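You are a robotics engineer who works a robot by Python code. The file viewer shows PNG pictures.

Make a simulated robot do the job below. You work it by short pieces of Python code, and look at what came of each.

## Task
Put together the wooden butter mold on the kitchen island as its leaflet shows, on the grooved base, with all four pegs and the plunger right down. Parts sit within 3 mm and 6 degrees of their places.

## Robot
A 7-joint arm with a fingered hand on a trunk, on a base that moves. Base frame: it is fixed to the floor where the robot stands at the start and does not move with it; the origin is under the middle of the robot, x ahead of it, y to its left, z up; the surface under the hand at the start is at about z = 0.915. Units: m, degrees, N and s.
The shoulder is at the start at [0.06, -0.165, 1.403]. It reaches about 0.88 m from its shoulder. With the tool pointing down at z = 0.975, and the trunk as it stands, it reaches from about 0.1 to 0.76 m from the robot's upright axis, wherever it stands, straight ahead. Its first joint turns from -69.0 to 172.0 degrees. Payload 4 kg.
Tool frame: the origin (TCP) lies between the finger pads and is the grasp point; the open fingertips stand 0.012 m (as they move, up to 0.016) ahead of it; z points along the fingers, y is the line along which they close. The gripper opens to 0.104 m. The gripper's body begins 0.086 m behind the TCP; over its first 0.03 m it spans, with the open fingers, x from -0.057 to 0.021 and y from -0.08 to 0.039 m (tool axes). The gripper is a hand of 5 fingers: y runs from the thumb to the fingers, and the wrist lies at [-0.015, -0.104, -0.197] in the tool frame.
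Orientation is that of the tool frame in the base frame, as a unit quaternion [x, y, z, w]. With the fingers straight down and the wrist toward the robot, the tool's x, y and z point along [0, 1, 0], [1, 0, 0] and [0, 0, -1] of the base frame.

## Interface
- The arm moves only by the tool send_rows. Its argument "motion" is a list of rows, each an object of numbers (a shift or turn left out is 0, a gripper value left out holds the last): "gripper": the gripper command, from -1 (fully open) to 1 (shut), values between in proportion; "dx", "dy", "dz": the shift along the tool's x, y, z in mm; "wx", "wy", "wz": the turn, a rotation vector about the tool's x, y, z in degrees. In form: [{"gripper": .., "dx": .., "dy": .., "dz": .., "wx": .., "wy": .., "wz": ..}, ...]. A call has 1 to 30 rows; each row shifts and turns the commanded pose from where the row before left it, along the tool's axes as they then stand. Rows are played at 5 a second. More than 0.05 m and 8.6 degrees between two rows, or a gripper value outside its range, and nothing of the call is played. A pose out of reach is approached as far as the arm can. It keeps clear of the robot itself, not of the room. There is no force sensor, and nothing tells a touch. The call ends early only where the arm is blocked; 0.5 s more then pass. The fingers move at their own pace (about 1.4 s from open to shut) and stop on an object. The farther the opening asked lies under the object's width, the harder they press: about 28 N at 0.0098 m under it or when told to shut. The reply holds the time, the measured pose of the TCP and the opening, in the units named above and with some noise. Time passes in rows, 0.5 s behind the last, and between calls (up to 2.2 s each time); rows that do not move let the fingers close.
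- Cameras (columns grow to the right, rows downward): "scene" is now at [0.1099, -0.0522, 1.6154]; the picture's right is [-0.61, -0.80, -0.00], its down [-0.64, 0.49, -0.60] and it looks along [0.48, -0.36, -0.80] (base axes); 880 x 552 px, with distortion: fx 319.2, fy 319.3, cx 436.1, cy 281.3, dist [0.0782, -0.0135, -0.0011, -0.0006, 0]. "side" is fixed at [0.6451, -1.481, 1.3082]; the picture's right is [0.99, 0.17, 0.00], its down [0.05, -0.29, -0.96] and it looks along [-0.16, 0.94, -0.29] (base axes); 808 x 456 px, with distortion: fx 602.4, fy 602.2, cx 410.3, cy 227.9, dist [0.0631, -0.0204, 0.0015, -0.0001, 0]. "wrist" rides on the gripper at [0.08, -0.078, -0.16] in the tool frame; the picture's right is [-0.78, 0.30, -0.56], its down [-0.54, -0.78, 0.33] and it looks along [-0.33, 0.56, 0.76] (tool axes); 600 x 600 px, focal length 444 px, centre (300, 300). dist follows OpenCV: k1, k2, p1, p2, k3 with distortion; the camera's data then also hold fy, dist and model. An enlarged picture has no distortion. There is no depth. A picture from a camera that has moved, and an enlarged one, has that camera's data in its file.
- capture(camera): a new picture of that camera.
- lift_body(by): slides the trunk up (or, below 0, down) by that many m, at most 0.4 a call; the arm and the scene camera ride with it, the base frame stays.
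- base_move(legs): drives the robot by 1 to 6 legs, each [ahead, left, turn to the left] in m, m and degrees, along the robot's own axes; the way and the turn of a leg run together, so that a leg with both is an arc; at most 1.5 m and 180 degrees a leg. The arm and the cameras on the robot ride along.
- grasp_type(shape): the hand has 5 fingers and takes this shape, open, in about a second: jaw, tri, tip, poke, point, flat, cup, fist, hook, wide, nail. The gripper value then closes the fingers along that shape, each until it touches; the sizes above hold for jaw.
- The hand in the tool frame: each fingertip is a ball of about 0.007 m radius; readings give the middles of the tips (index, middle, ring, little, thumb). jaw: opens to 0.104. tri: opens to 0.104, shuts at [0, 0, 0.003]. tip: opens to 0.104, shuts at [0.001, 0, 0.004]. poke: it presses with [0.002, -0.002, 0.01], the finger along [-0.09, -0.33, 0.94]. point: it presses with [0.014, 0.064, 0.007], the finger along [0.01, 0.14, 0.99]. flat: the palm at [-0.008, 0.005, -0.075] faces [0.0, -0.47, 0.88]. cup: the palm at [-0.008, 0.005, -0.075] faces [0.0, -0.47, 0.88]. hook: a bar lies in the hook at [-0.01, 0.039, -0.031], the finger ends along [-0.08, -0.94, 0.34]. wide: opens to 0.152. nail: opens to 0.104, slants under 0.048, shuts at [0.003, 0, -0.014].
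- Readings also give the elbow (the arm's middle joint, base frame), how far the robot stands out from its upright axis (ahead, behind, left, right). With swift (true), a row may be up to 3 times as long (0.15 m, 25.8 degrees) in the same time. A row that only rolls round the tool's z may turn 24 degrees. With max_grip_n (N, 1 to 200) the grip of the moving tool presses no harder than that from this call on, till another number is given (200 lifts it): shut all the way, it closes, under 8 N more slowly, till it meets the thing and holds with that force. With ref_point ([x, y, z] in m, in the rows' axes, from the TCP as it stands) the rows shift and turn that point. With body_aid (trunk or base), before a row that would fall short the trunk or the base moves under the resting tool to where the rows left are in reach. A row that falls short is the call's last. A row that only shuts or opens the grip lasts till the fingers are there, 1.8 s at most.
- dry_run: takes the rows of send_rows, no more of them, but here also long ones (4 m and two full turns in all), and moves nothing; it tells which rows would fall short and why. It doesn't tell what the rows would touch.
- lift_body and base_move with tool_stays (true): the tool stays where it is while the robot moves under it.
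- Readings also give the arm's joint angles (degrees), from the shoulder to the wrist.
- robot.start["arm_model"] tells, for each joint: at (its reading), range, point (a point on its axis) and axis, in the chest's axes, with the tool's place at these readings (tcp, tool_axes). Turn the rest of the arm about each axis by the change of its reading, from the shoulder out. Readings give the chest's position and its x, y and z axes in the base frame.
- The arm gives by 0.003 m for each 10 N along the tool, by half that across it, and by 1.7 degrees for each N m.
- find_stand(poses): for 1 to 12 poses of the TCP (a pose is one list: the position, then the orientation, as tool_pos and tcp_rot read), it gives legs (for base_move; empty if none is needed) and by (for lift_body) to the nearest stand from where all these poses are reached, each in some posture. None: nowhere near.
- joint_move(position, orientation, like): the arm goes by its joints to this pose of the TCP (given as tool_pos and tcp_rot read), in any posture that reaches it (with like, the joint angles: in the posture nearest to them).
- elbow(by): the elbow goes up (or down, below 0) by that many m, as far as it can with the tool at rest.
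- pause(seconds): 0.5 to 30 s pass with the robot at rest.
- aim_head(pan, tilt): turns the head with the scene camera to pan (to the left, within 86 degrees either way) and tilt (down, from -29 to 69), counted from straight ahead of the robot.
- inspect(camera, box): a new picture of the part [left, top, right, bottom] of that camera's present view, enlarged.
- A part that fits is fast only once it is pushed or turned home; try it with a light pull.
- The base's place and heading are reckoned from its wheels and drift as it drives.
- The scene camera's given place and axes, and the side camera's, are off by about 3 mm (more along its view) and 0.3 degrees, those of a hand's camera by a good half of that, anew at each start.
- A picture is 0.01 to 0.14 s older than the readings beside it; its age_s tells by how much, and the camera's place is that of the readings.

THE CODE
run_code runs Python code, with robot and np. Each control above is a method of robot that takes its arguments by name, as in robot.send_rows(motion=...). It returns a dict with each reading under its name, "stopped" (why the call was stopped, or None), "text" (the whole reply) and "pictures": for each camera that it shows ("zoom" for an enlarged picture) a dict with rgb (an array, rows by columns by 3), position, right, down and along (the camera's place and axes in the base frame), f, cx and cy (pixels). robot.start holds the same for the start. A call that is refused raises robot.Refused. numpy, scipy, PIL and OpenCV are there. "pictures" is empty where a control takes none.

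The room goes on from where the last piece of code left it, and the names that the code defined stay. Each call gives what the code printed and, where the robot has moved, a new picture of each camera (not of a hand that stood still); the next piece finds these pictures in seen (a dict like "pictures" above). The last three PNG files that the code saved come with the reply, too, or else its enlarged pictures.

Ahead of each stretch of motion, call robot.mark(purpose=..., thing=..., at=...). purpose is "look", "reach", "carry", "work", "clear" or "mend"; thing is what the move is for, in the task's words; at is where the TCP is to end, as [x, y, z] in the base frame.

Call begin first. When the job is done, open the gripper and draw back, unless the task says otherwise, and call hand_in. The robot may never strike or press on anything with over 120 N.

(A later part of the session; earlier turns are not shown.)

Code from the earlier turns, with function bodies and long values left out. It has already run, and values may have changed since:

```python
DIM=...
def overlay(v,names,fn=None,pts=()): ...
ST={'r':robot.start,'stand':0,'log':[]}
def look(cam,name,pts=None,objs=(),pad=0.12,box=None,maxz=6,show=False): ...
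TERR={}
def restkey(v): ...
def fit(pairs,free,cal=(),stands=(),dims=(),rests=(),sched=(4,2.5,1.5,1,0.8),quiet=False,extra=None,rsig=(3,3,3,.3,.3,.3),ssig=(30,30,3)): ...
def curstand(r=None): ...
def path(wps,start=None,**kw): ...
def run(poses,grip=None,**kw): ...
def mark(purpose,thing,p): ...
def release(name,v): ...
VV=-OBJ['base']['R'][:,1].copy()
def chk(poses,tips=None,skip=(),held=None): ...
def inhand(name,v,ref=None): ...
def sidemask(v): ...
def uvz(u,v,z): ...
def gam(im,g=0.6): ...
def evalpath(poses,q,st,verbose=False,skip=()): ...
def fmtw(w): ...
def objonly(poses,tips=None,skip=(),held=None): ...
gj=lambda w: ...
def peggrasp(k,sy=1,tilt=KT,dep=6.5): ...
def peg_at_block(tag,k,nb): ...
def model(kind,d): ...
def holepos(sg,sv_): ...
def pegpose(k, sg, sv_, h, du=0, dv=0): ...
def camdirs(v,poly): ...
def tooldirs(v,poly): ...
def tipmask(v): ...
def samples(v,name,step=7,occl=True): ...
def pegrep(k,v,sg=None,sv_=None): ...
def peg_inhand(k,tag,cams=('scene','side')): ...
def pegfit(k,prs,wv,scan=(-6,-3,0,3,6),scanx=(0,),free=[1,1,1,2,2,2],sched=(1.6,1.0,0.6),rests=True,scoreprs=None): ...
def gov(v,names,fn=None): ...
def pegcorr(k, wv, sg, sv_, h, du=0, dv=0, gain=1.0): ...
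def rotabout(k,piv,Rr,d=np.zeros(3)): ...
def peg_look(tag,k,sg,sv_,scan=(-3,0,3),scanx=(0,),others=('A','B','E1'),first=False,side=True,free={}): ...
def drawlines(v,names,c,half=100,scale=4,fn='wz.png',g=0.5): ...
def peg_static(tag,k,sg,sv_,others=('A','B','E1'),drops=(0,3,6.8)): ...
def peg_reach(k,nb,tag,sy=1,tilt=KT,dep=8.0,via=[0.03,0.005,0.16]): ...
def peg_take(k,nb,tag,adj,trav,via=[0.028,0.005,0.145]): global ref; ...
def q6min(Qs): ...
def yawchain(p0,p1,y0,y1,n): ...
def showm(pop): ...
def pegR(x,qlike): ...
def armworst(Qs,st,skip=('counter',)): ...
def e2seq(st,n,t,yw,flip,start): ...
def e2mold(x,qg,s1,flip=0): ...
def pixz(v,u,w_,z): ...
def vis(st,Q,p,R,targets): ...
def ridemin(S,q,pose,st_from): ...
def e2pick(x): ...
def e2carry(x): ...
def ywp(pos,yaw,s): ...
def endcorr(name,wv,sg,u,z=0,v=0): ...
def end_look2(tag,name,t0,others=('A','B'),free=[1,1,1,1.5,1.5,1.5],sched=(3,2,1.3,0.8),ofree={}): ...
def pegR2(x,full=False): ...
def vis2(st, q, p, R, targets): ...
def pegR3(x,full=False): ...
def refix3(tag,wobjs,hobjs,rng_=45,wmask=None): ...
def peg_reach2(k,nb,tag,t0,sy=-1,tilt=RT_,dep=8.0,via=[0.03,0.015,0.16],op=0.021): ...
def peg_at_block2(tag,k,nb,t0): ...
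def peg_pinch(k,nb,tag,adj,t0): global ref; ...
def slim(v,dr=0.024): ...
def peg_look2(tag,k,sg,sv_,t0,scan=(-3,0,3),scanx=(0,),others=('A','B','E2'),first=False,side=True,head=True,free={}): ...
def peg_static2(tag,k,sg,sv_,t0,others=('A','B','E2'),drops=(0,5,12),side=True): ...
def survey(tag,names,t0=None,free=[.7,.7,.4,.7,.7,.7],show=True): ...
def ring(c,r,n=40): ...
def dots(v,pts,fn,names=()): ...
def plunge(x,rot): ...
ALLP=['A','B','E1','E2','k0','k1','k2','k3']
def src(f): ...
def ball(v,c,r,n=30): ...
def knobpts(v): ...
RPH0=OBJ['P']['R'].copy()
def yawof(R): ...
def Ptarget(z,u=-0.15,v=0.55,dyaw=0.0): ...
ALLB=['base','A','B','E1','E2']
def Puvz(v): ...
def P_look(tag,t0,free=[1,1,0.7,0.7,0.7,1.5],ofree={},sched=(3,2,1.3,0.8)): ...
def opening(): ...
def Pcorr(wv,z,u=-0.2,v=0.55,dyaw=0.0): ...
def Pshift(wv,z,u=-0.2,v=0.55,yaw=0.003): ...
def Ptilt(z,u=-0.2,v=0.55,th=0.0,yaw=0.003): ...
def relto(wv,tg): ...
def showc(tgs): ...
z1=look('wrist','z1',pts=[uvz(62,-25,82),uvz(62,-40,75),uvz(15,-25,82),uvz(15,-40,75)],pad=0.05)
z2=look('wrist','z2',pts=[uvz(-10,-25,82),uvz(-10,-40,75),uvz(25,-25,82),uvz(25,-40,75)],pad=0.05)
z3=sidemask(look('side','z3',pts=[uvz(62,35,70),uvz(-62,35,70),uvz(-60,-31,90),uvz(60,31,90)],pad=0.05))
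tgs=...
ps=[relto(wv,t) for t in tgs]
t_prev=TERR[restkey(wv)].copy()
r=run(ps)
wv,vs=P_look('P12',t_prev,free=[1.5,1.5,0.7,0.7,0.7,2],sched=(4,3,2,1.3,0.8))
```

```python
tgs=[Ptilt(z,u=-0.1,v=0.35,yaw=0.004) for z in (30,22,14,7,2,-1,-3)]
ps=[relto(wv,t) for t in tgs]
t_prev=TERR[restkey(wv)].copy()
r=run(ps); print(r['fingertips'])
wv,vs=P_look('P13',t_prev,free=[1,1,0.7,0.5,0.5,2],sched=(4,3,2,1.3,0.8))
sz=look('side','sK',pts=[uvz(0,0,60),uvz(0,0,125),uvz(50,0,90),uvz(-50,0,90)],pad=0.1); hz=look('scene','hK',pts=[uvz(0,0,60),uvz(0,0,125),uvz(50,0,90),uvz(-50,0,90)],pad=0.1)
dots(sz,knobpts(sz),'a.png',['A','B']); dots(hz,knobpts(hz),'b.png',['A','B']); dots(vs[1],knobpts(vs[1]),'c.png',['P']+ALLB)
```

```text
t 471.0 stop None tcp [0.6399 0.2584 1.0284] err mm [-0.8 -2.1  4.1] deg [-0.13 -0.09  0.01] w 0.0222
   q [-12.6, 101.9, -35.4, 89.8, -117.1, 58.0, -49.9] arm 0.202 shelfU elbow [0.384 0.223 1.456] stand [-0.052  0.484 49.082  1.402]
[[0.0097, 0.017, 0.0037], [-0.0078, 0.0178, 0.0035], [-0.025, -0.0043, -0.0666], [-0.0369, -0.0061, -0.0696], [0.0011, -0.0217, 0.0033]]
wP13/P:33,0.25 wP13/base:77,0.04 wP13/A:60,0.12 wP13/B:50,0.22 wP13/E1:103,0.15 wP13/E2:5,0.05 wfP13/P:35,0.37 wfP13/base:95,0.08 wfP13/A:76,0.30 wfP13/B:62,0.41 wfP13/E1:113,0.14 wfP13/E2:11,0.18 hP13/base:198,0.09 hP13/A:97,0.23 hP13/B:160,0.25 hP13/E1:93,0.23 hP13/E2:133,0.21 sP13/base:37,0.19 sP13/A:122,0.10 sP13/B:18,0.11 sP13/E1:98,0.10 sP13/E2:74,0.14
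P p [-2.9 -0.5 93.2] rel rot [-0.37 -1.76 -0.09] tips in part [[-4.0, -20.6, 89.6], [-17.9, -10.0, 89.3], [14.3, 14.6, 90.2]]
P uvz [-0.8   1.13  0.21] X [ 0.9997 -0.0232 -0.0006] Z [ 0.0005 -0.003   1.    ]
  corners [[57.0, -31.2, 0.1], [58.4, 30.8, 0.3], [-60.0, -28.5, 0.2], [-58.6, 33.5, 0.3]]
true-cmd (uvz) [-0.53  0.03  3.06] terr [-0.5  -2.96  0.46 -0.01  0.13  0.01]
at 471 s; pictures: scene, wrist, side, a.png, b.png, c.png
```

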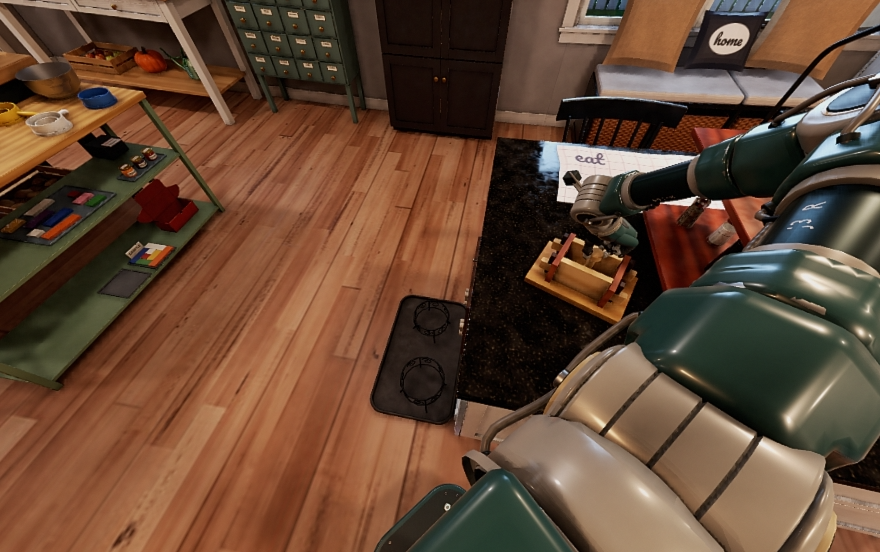

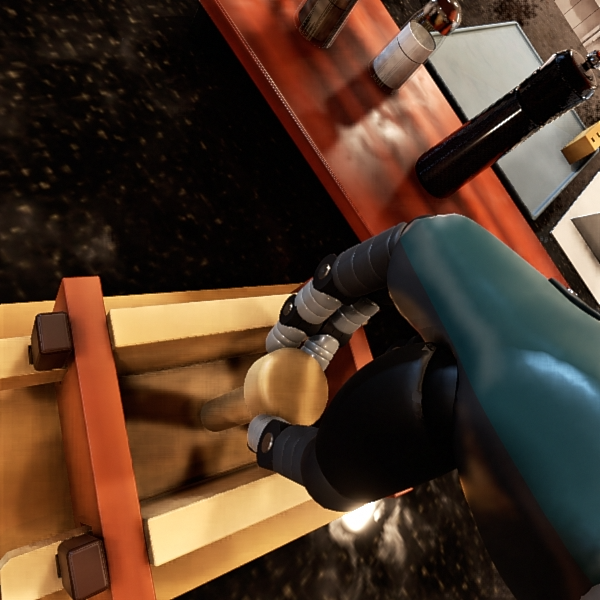

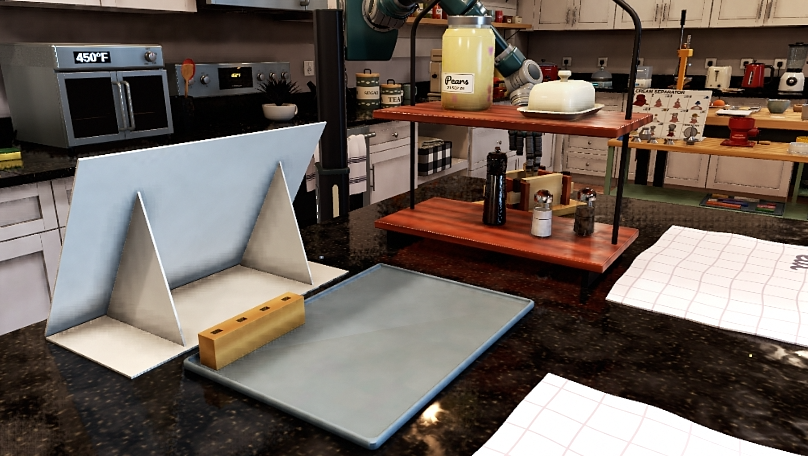

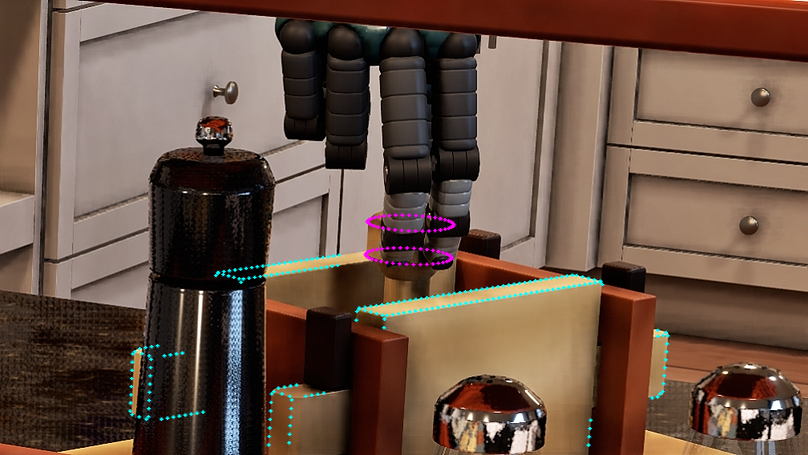

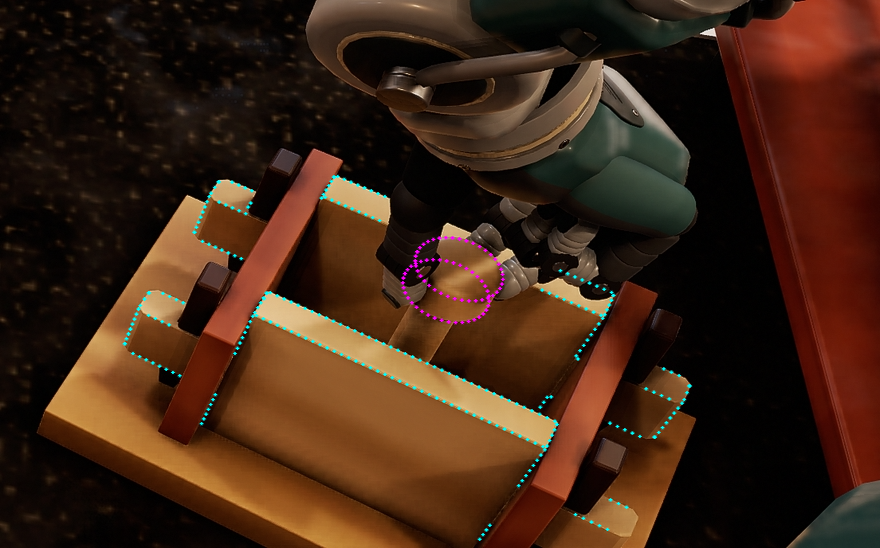

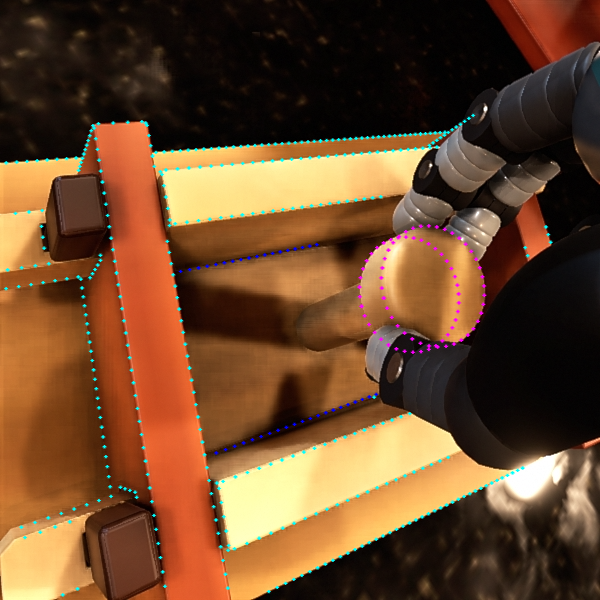

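```python
release('P',wv)
pc,Rc=ST['cmd']; t_prev=TERR[restkey(wv)].copy()
p1=pc+[0,0,0.003]
up=path([(p1+[0,0,0.05],Rc),(p1+np.r_[-VV[:2]*0.02,0.14],Rc)],start=(p1,Rc),v=0.035,w=5)
print(len(up),[round((p[2]-p1[2])*1e3) for p,R in up])
tipsO=[[0.0055, 0.0572, 0.0033], [-0.0074, 0.0527, 0.0049], [-0.0257, -0.008, -0.0555], [-0.0373, -0.0082, -0.062], [0.0006, -0.0581, 0.0021]]
chk(up,tips=tipsO)
q3,w_,tr,Qs=evalpath(up,np.radians(ST['r']['joint angles']),curstand()); print(fmtw(w_))
mark('clear','plunger',up[-1][0])
ps=[(p1,Rc),(p1,Rc)]+up
gs=[None,gj(0.046)]+[gj(0.046),gj(0.06)]+[-1.0]*(len(up)-2)
r=run(ps,gs); print(r['fingertips'])
vs=survey('F1',ALLP+['P'],t_prev)
```

```text
6 [15, 42, 75, 106, 129, 140]
0:A20 1:P34 2:P60 3:P89 4:P111 5:P122
e 0.000 arm 0.201 jm 22.695 selfc 0.235 hand 0.091
t 474.0 stop None tcp [0.6217 0.268  1.17  ] err mm [-0.5 -0.3  2.7] deg [-0.08 -0.03  0.11] w 0.0969
   q [-0.8, 124.5, -44.8, 102.6, -99.5, 56.4, -56.0] arm 0.269 shelfU elbow [0.34  0.244 1.583] stand [-0.052  0.484 49.076  1.402]
[[0.009, 0.0585, 0.0035], [-0.0092, 0.0593, 0.0034], [-0.0253, -0.0064, -0.0547], [-0.038, -0.0088, -0.0615], [0.0001, -0.0599, 0.0014]]
A uvz [ 0.6 40.5 35.1] X [ 1.     0.003 -0.001] Z [0.001 0.008 1.   ]
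B uvz [ -0.  -39.5  35.1] X [ 1.     0.001 -0.   ] Z [ 0.    -0.004  1.   ]
E1 uvz [67.6  0.9 35.2] X [0.006 1.    0.   ] Z [-0.001 -0.     1.   ]
E2 uvz [-68.1   0.3  35.2] X [ 0.003 -1.     0.001] Z [-0.003 -0.001 -1.   ]
k0 uvz [81.3 41.1 47.9] X [1.    0.002 0.002] Z [-0.002 -0.006  1.   ]
k1 uvz [ 81.2 -39.5  47.8] X [ 1.    -0.016 -0.009] Z [ 0.009 -0.008  1.   ]
k2 uvz [-81.1  40.7  48.2] X [ 1.     0.002 -0.015] Z [ 0.015 -0.009  1.   ]
k3 uvz [-81.5 -39.6  47.6] X [ 1.    -0.014 -0.003] Z [0.003 0.013 1.   ]
P uvz [-1.1  0.2  0.3] X [ 1.    -0.016  0.001] Z [-0.001 -0.005  1.   ]
at 474 s; pictures: scene, wrist, side, wrF1.png, scF1.png, siF1.png
```

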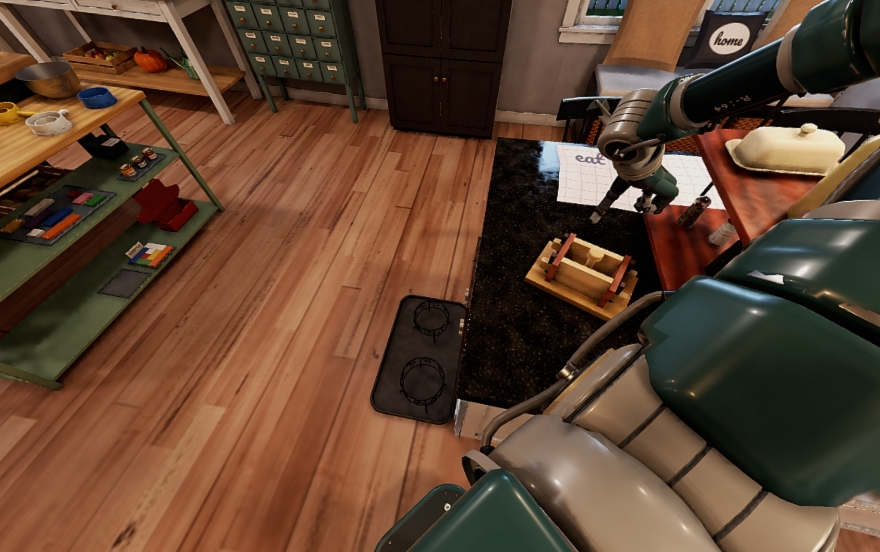

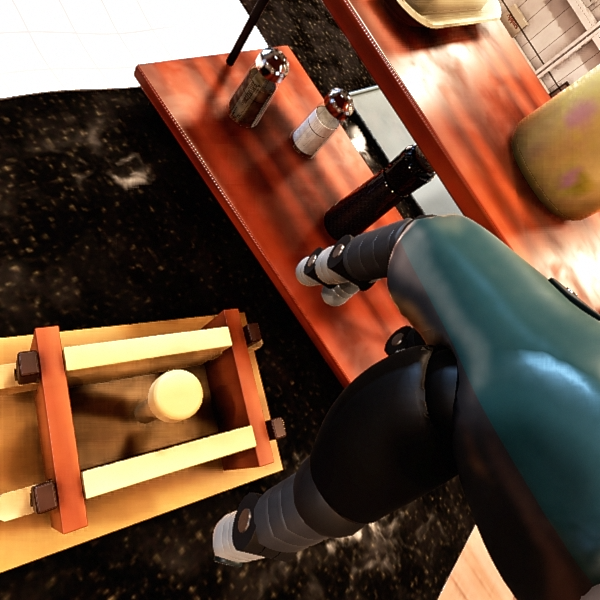

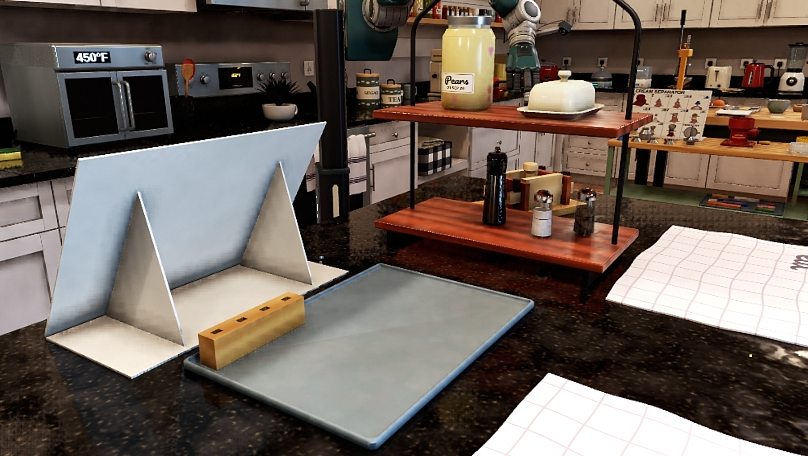

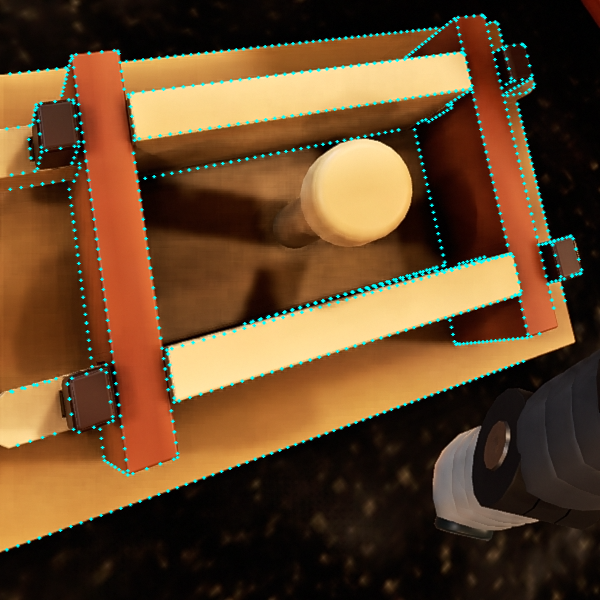

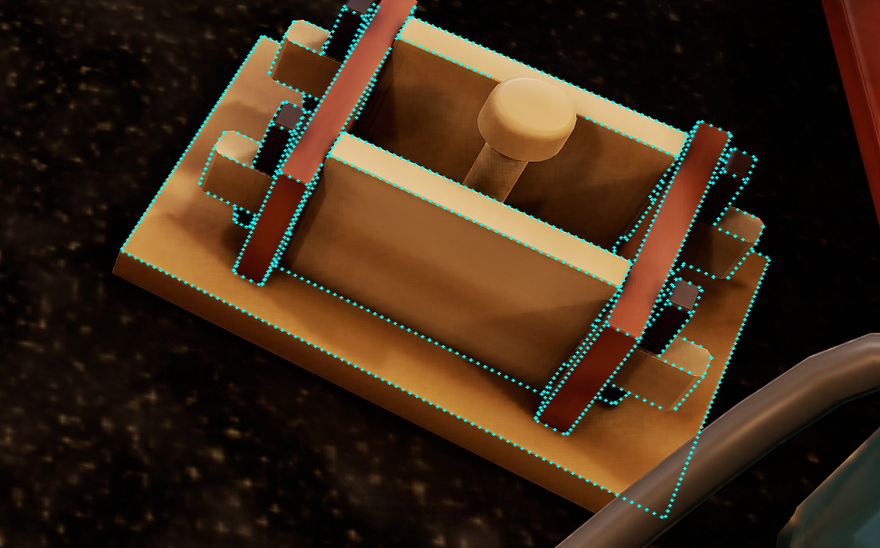

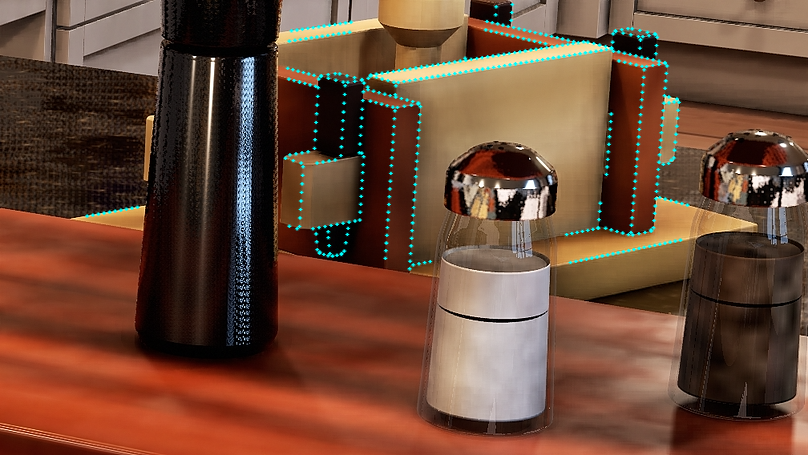

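```python
box=[uvz(0,0,40),uvz(0,0,105),uvz(90,45,70),uvz(-90,45,40),uvz(-90,-45,70)]
sz=look('side','sK',pts=box,pad=0.1); hz=look('scene','hK',objs=['base','k0','k2'],pad=0.1); wz=look('wrist','wK',objs=['A','B'],pad=0.05)
p0=uvz(0,0,0); kp=ring(p0+[0,0,0.097],0.017,24)+ring(p0+[0,0,0.0835],0.017,24)
dots(sz,kp,'a.png'); hz.rgb=gam(hz.rgb); dots(hz,kp,'b.png'); wz.rgb=gam(wz.rgb); dots(wz,kp,'c.png')
```

```text
at 477 s; pictures: a.png, b.png, c.png
```

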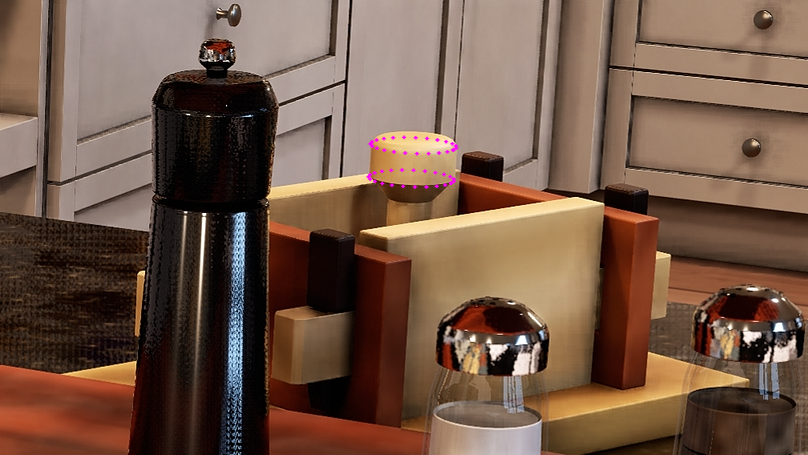

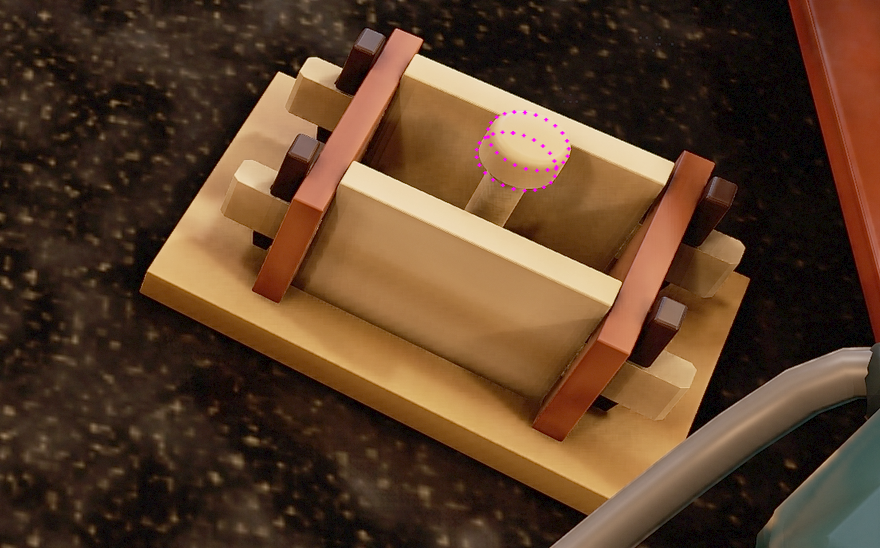

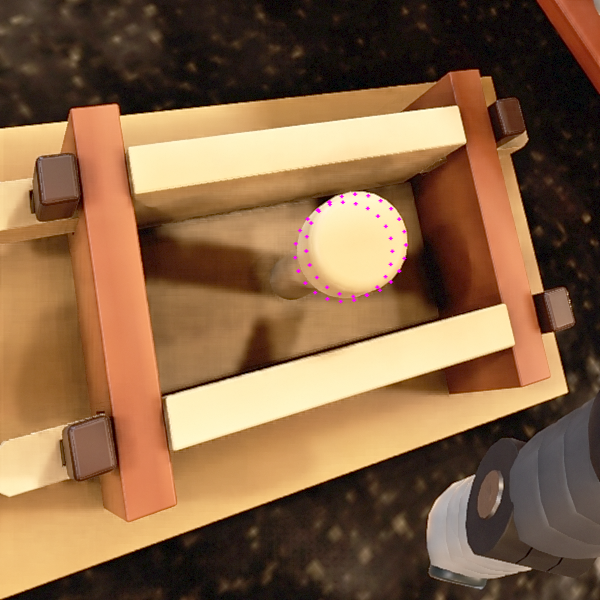

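Request:
hand_in()

```text
Handed in.
```

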